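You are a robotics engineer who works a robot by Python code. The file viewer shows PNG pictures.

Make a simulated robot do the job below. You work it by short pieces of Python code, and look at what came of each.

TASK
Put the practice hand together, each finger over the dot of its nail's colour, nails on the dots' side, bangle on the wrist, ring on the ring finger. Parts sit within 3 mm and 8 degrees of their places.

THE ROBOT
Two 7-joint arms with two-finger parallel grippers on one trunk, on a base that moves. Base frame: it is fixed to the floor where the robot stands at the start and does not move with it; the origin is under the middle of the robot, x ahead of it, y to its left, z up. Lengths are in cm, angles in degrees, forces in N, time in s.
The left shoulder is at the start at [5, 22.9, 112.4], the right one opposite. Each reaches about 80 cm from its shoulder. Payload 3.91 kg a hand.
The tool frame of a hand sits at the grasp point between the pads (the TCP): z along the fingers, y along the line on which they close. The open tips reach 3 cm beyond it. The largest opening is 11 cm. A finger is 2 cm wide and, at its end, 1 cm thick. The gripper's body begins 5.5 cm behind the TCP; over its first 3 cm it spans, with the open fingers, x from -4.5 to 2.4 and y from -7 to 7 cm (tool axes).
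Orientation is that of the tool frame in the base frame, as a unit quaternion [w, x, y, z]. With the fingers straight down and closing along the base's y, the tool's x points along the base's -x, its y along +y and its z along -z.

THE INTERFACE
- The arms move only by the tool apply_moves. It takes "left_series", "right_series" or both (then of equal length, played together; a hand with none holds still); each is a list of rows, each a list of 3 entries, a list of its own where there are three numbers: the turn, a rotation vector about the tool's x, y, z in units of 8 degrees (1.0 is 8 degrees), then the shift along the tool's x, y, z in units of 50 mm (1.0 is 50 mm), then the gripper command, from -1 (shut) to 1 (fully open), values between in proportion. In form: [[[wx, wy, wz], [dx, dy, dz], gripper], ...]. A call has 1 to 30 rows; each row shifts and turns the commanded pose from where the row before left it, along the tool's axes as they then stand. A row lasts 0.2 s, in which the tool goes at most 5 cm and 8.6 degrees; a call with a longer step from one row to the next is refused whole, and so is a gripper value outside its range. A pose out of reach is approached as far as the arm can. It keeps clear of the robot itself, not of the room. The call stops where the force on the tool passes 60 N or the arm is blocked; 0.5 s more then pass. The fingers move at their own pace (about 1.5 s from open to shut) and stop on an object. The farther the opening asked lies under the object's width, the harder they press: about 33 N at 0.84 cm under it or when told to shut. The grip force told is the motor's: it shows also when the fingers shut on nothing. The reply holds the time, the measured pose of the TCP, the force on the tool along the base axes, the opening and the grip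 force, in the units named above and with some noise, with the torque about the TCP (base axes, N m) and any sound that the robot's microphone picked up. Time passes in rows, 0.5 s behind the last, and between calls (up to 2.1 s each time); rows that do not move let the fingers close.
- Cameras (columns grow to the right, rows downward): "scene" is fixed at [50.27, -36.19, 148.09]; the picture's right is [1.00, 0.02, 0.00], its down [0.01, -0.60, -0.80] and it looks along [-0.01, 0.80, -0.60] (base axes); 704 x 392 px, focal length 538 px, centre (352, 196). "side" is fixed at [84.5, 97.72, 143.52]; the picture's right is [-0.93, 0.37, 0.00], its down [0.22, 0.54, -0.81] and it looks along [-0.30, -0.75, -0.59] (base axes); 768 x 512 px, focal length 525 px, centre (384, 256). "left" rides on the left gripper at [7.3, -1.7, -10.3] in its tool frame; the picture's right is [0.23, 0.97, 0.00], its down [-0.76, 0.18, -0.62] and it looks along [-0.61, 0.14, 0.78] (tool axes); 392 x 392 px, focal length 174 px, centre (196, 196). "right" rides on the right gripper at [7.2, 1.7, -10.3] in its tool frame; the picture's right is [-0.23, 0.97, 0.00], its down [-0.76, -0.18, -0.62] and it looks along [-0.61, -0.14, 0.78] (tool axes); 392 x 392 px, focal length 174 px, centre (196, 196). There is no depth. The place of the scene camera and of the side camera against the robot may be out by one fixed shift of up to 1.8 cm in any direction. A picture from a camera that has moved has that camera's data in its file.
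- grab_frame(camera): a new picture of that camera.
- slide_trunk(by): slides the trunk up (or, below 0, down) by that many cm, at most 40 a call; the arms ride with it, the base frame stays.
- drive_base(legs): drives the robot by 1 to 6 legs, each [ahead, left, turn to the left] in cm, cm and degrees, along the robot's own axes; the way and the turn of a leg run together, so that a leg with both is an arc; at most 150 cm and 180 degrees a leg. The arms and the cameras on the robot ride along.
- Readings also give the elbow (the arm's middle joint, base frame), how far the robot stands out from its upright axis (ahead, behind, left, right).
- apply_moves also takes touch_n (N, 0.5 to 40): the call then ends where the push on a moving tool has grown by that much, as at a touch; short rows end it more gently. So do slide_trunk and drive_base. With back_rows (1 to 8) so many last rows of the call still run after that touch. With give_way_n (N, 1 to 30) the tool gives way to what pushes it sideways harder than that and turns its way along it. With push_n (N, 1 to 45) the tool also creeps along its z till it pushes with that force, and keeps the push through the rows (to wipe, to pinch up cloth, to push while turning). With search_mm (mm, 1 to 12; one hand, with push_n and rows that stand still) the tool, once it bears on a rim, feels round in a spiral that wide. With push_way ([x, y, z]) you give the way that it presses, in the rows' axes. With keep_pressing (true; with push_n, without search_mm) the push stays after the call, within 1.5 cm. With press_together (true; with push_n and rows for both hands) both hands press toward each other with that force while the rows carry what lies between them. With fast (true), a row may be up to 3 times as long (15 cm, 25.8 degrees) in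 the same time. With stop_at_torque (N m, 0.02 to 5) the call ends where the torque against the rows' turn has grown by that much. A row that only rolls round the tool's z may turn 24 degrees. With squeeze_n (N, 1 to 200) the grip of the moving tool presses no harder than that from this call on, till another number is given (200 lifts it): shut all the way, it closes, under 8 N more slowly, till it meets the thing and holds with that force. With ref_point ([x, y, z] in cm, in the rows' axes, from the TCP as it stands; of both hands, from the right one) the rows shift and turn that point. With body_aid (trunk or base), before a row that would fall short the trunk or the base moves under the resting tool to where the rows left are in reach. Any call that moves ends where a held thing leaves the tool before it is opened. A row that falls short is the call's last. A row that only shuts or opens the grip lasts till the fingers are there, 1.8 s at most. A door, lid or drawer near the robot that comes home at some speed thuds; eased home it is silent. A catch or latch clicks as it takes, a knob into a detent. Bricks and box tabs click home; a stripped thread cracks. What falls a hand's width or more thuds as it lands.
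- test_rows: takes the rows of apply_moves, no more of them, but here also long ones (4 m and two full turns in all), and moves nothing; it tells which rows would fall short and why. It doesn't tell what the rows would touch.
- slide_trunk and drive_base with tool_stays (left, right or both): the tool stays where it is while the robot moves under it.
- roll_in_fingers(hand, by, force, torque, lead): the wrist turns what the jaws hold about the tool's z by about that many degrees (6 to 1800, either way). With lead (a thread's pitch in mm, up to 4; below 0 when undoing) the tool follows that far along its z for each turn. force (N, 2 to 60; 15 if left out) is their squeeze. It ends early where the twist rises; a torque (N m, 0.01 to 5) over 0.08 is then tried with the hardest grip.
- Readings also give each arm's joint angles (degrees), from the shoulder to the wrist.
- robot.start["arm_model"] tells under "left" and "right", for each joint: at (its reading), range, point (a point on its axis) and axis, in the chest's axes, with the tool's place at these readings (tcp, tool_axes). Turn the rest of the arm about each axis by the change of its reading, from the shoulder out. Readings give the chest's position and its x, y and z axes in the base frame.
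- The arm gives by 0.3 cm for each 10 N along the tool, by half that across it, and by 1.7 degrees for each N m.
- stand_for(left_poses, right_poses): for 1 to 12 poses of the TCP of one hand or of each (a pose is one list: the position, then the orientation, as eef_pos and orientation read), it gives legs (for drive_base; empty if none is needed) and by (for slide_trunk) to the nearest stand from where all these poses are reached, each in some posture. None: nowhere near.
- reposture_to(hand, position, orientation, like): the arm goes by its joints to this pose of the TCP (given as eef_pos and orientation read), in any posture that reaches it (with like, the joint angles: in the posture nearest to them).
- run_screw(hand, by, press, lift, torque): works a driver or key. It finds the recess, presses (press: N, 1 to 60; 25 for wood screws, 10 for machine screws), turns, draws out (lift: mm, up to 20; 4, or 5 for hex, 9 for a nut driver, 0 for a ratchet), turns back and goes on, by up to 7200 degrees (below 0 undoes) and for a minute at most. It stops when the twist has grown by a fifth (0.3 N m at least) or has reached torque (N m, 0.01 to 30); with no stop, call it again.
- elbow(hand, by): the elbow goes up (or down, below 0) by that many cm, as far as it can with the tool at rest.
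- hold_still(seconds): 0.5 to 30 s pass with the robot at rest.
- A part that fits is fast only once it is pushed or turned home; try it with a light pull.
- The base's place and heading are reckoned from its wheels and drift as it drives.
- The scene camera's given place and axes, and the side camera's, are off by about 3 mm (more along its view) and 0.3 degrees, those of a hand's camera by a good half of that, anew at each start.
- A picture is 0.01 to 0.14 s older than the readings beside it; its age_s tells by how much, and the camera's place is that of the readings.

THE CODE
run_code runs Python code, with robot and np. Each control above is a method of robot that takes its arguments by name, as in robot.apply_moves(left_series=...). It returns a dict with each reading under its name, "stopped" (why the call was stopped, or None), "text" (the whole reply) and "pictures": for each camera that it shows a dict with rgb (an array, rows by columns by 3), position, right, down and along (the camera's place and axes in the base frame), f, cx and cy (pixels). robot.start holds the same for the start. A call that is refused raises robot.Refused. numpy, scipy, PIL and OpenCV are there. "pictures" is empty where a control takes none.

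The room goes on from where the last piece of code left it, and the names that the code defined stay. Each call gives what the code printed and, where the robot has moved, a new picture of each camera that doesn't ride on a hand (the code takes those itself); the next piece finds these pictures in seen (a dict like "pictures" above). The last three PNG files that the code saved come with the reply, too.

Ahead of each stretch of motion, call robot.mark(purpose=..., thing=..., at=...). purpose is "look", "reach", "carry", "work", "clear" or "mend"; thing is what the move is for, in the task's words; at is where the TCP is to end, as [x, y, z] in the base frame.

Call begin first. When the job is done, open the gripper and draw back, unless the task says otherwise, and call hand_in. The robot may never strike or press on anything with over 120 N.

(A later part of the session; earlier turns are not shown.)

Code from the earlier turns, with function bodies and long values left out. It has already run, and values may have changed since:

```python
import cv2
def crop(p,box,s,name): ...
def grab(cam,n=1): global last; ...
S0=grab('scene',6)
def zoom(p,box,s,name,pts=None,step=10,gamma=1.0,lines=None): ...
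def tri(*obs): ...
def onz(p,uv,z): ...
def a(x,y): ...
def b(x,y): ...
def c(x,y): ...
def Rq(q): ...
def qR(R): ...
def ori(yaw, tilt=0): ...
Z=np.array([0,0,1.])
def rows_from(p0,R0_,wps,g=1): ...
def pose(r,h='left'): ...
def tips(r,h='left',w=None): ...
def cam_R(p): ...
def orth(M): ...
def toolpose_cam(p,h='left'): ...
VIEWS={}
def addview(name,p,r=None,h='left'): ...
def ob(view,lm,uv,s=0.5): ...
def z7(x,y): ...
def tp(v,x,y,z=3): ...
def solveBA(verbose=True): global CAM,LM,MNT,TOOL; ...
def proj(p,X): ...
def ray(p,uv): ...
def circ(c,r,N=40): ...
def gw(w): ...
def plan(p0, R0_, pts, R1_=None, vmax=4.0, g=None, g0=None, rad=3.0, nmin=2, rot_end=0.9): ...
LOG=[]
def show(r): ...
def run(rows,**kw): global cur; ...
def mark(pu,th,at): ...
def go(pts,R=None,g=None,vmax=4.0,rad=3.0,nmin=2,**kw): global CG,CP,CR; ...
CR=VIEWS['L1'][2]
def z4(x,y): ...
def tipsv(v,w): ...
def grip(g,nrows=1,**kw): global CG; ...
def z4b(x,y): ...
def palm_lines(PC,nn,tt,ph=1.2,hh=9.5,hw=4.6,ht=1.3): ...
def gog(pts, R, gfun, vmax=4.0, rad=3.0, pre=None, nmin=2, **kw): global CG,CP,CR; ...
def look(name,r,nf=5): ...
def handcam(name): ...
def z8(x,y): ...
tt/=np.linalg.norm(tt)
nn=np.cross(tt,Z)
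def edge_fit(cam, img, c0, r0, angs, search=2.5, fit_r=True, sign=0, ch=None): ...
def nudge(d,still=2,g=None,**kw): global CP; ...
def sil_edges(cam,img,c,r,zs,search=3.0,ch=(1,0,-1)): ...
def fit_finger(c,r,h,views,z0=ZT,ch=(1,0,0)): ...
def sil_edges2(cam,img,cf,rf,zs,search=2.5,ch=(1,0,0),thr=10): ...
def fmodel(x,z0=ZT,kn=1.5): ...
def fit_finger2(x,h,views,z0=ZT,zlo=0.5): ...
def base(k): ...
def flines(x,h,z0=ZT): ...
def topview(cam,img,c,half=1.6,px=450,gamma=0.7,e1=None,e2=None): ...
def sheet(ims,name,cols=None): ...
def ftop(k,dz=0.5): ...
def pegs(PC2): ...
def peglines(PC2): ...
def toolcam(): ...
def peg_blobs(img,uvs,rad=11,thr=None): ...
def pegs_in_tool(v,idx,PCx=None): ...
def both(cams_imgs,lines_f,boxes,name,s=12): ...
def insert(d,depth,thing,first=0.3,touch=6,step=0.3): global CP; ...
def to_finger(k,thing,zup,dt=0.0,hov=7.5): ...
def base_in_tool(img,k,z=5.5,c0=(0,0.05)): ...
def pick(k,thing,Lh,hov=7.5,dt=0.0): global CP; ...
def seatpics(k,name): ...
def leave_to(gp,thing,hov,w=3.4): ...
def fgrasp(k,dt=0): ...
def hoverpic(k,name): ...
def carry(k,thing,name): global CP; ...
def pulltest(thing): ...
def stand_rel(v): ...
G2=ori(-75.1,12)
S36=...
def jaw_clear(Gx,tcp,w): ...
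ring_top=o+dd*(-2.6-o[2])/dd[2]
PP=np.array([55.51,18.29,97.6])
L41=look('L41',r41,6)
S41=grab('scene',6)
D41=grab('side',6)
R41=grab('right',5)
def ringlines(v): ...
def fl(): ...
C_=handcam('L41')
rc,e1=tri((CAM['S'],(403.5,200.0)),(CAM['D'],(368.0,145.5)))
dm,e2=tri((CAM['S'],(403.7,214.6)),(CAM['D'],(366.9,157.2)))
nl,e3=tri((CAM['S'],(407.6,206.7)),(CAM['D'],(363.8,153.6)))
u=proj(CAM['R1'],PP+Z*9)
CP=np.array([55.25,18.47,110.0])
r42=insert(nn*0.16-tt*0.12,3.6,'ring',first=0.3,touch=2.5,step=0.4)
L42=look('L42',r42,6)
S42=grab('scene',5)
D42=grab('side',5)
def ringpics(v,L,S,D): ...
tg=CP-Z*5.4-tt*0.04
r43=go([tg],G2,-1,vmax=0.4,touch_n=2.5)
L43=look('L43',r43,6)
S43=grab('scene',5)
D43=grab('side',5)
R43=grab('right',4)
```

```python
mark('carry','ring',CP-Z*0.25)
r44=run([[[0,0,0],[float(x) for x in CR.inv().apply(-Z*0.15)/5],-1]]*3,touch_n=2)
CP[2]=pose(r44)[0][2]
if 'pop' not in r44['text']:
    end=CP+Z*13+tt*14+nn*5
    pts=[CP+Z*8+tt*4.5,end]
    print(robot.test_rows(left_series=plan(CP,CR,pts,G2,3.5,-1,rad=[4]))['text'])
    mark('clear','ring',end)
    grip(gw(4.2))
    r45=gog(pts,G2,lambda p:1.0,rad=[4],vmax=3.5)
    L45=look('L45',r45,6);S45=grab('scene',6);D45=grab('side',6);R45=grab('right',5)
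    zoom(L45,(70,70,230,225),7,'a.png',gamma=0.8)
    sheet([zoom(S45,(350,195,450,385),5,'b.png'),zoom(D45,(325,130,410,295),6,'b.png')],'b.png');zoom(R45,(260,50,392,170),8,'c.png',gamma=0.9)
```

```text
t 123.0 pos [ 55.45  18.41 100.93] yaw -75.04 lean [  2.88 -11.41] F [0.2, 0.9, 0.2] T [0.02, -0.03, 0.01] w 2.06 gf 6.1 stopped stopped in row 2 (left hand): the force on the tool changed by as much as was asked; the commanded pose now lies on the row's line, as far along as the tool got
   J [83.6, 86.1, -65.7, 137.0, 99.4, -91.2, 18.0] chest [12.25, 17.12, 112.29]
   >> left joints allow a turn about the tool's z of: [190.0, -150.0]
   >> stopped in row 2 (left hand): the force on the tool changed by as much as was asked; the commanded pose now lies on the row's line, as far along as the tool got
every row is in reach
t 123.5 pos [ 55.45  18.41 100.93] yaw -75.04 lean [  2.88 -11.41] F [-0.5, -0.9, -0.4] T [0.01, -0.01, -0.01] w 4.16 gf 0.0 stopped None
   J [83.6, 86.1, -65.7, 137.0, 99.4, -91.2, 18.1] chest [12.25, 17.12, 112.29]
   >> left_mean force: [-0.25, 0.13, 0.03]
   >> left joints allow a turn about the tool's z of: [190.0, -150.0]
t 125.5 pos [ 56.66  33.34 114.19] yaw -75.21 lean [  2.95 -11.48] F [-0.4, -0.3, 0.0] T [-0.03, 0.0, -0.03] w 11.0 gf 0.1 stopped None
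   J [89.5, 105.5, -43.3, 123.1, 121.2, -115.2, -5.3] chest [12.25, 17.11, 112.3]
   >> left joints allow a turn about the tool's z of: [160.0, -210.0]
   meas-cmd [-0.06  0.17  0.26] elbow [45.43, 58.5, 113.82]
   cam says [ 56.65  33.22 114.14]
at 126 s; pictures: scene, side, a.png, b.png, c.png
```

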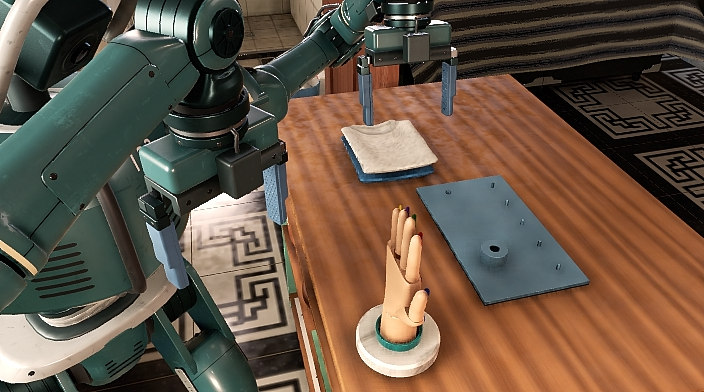

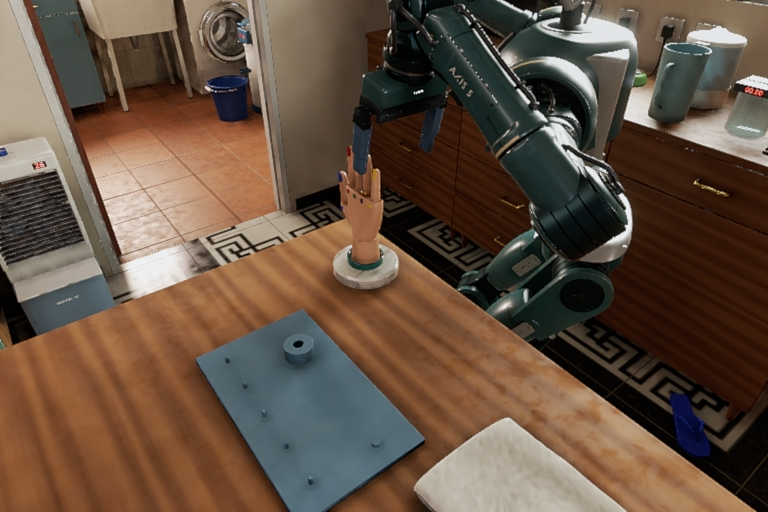

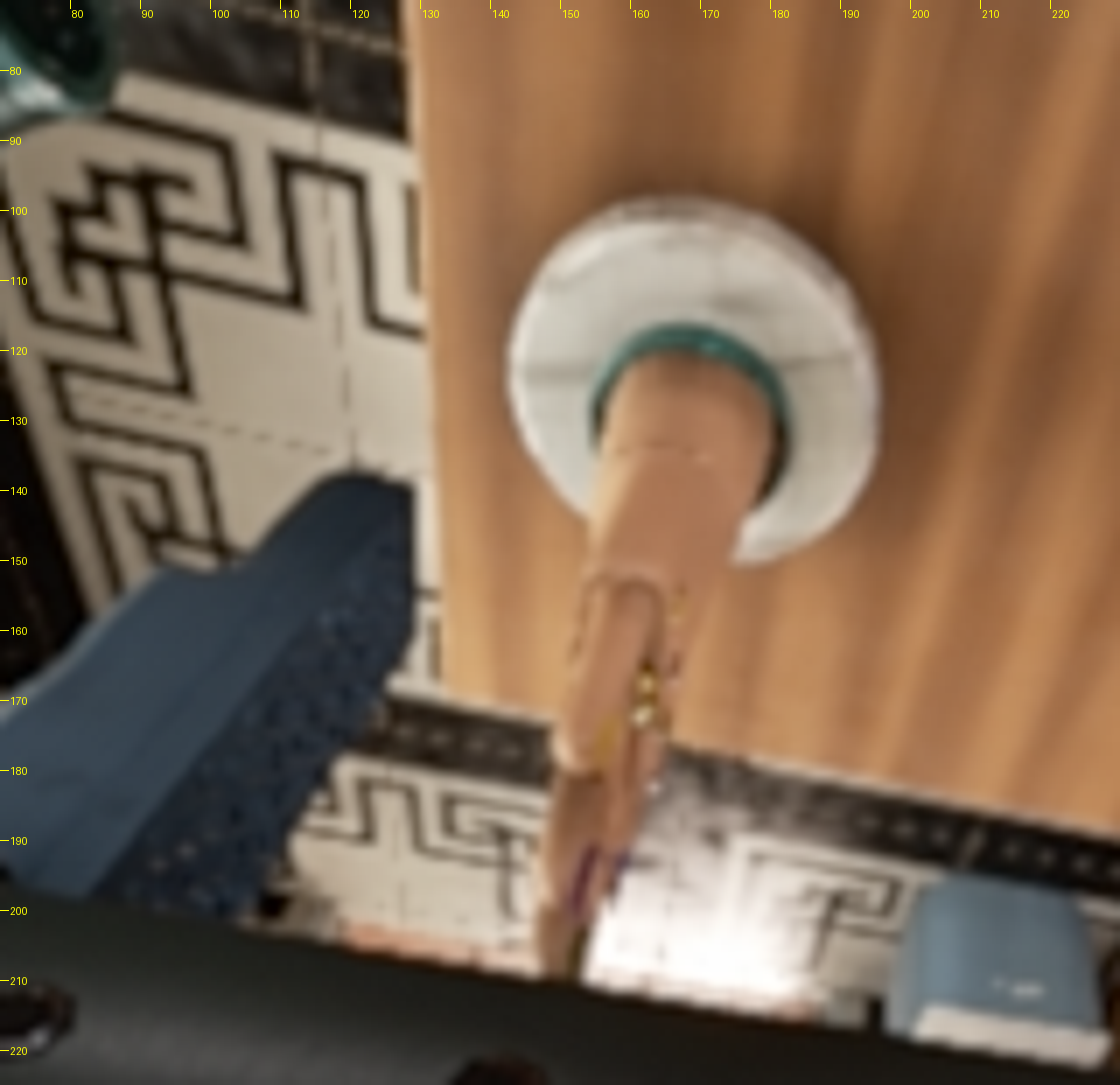

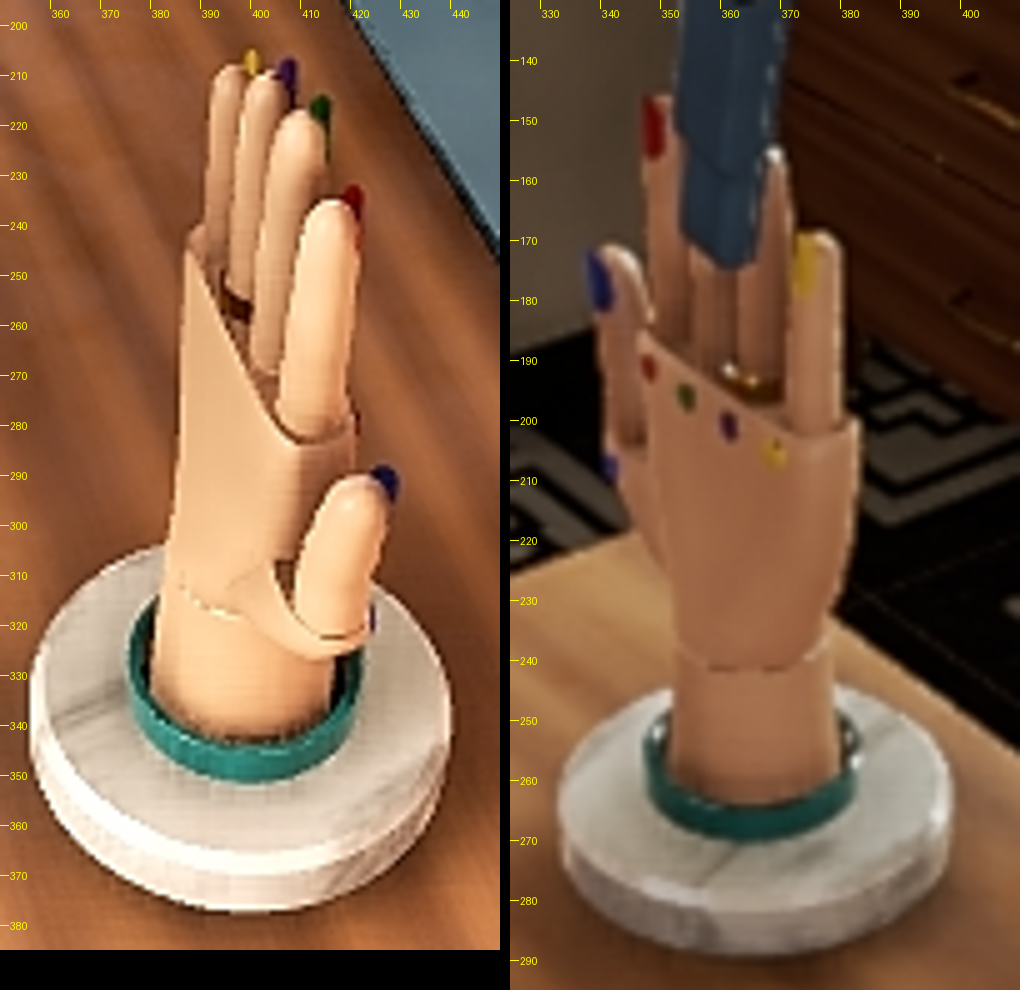

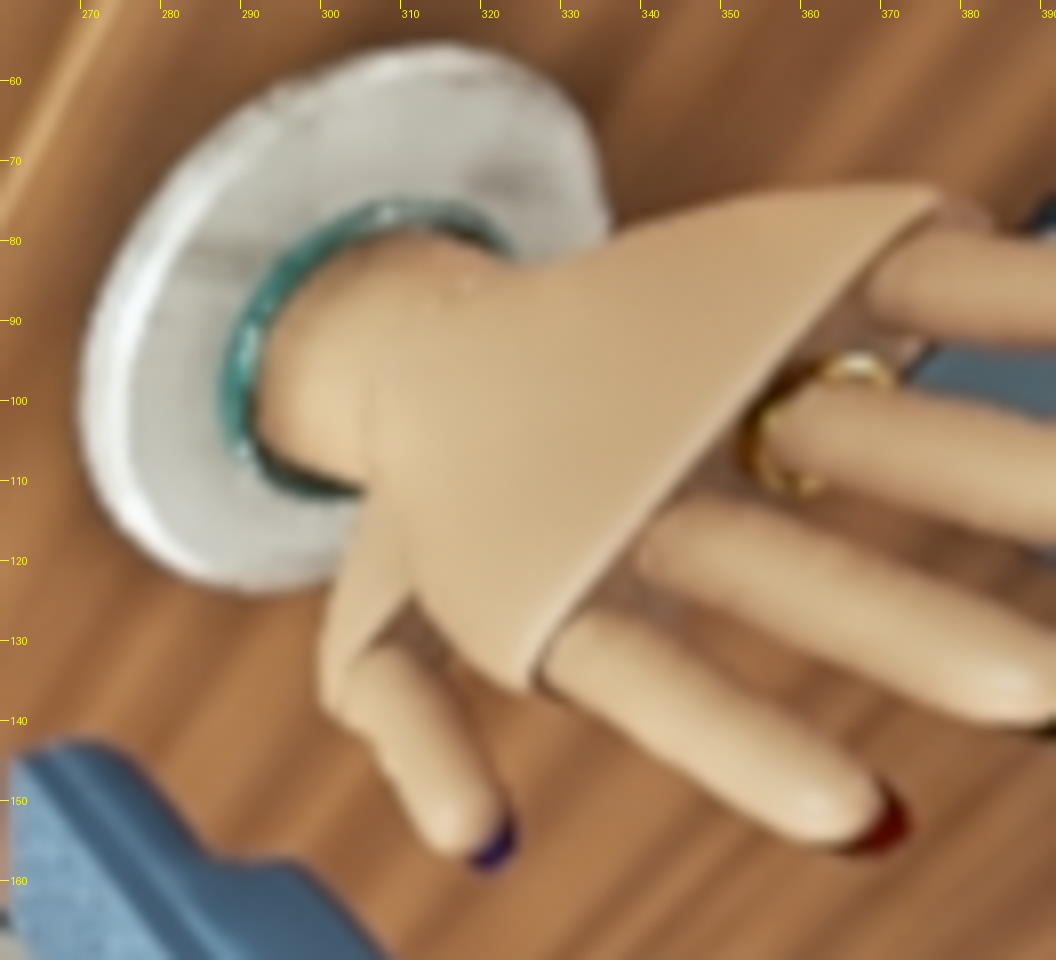

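```python
ax=edge_fit(CAM['S'],S45['rgb'],np.array([55.76,17.17,82.1]),6.5,np.r_[np.arange(-20,50,4),np.arange(130,195,4)],sign=-1,ch=[0,0,1])
bg=edge_fit(CAM['S'],S45['rgb'],np.array([55.76,17.17,82.4]),3.55,np.arange(180,360,4),sign=1,ch=[1,0,0])
print('stand',ax,'bangle',bg,'off',(bg[0]-ax[0])[:2])
def shift(A,B,box):
    f=lambda p:np.asarray(p['rgb'],np.float32).mean(2)[box[1]:box[3],box[0]:box[2]].copy()
    return np.round(cv2.phaseCorrelate(f(A),f(B),cv2.createHanningWindow((box[2]-box[0],box[3]-box[1]),cv2.CV_32F))[0],2)
print('tray corner',shift(S0,S45,(464,282,504,322)),'clothes',shift(S0,S45,(345,135,409,183)),'stand rim',shift(S0,S45,(350,350,390,382)),'fingers since ring',shift(S36,S45,(384,200,432,248)))
print([ (r['time'],[l for l in r['text'].split('\n') if 'heard' in l]) for _,_,r in LOG if 'heard' in r['text']])
sheet([zoom(R45,(340,85,385,125),14,'a.png',lines=[proj(CAM['R1'],circ(PP+Z*z,1.12)) for z in(0.05,0.65)]),zoom(D45,(350,175,390,215),14,'a.png',gamma=0.8,lines=[proj(CAM['D'],circ(PP+Z*z,1.12)) for z in(0.05,0.65)])],'a.png')
```

```text
stand (array([55.83, 16.82, 82.1 ]), np.float64(6.515), np.float64(0.019)) bangle (array([55.9 , 16.81, 82.4 ]), np.float64(3.476), np.float64(0.027)) off [ 0.08 -0.01]
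tray corner [-0.44 -0.23] clothes [-0.15 -0.08] stand rim [-0.25 -0.11] fingers since ring [ 0.04 -0.11]
[(29.1, ['heard: snap']), (44.6, ['heard: snap']), (57.9, ['heard: snap']), (58.7, ['heard: pop']), (61.7, ['heard: snap']), (76.1, ['heard: snap']), (89.1, ['heard: snap']), (102.7, ['heard: snap'])]
at 126 s; pictures: a.png
```

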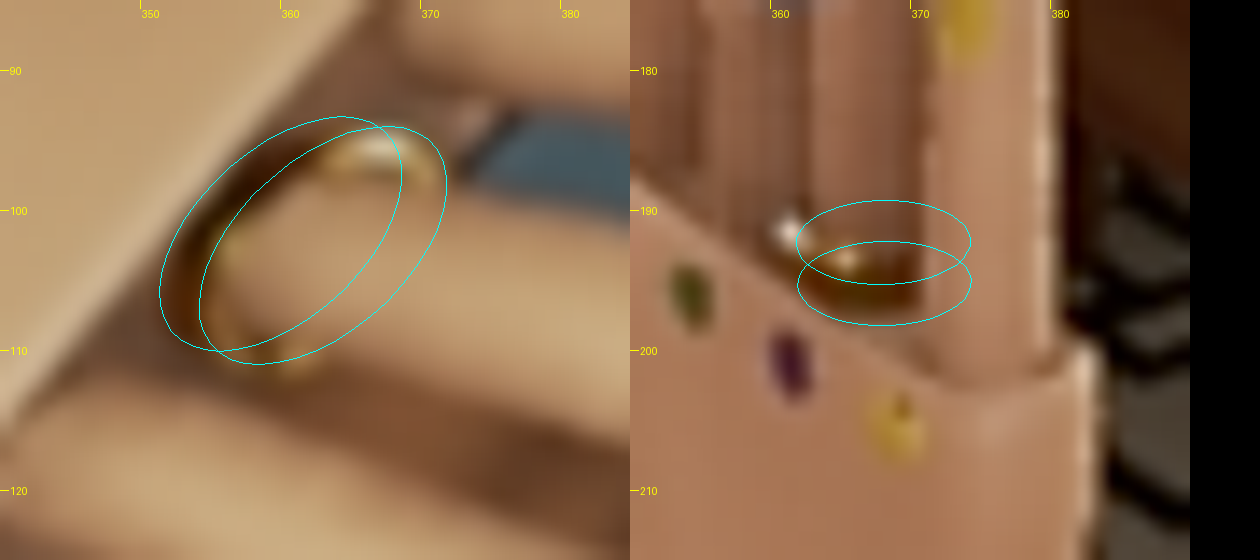

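Request:
hand_in()

```text
Handed in.
```

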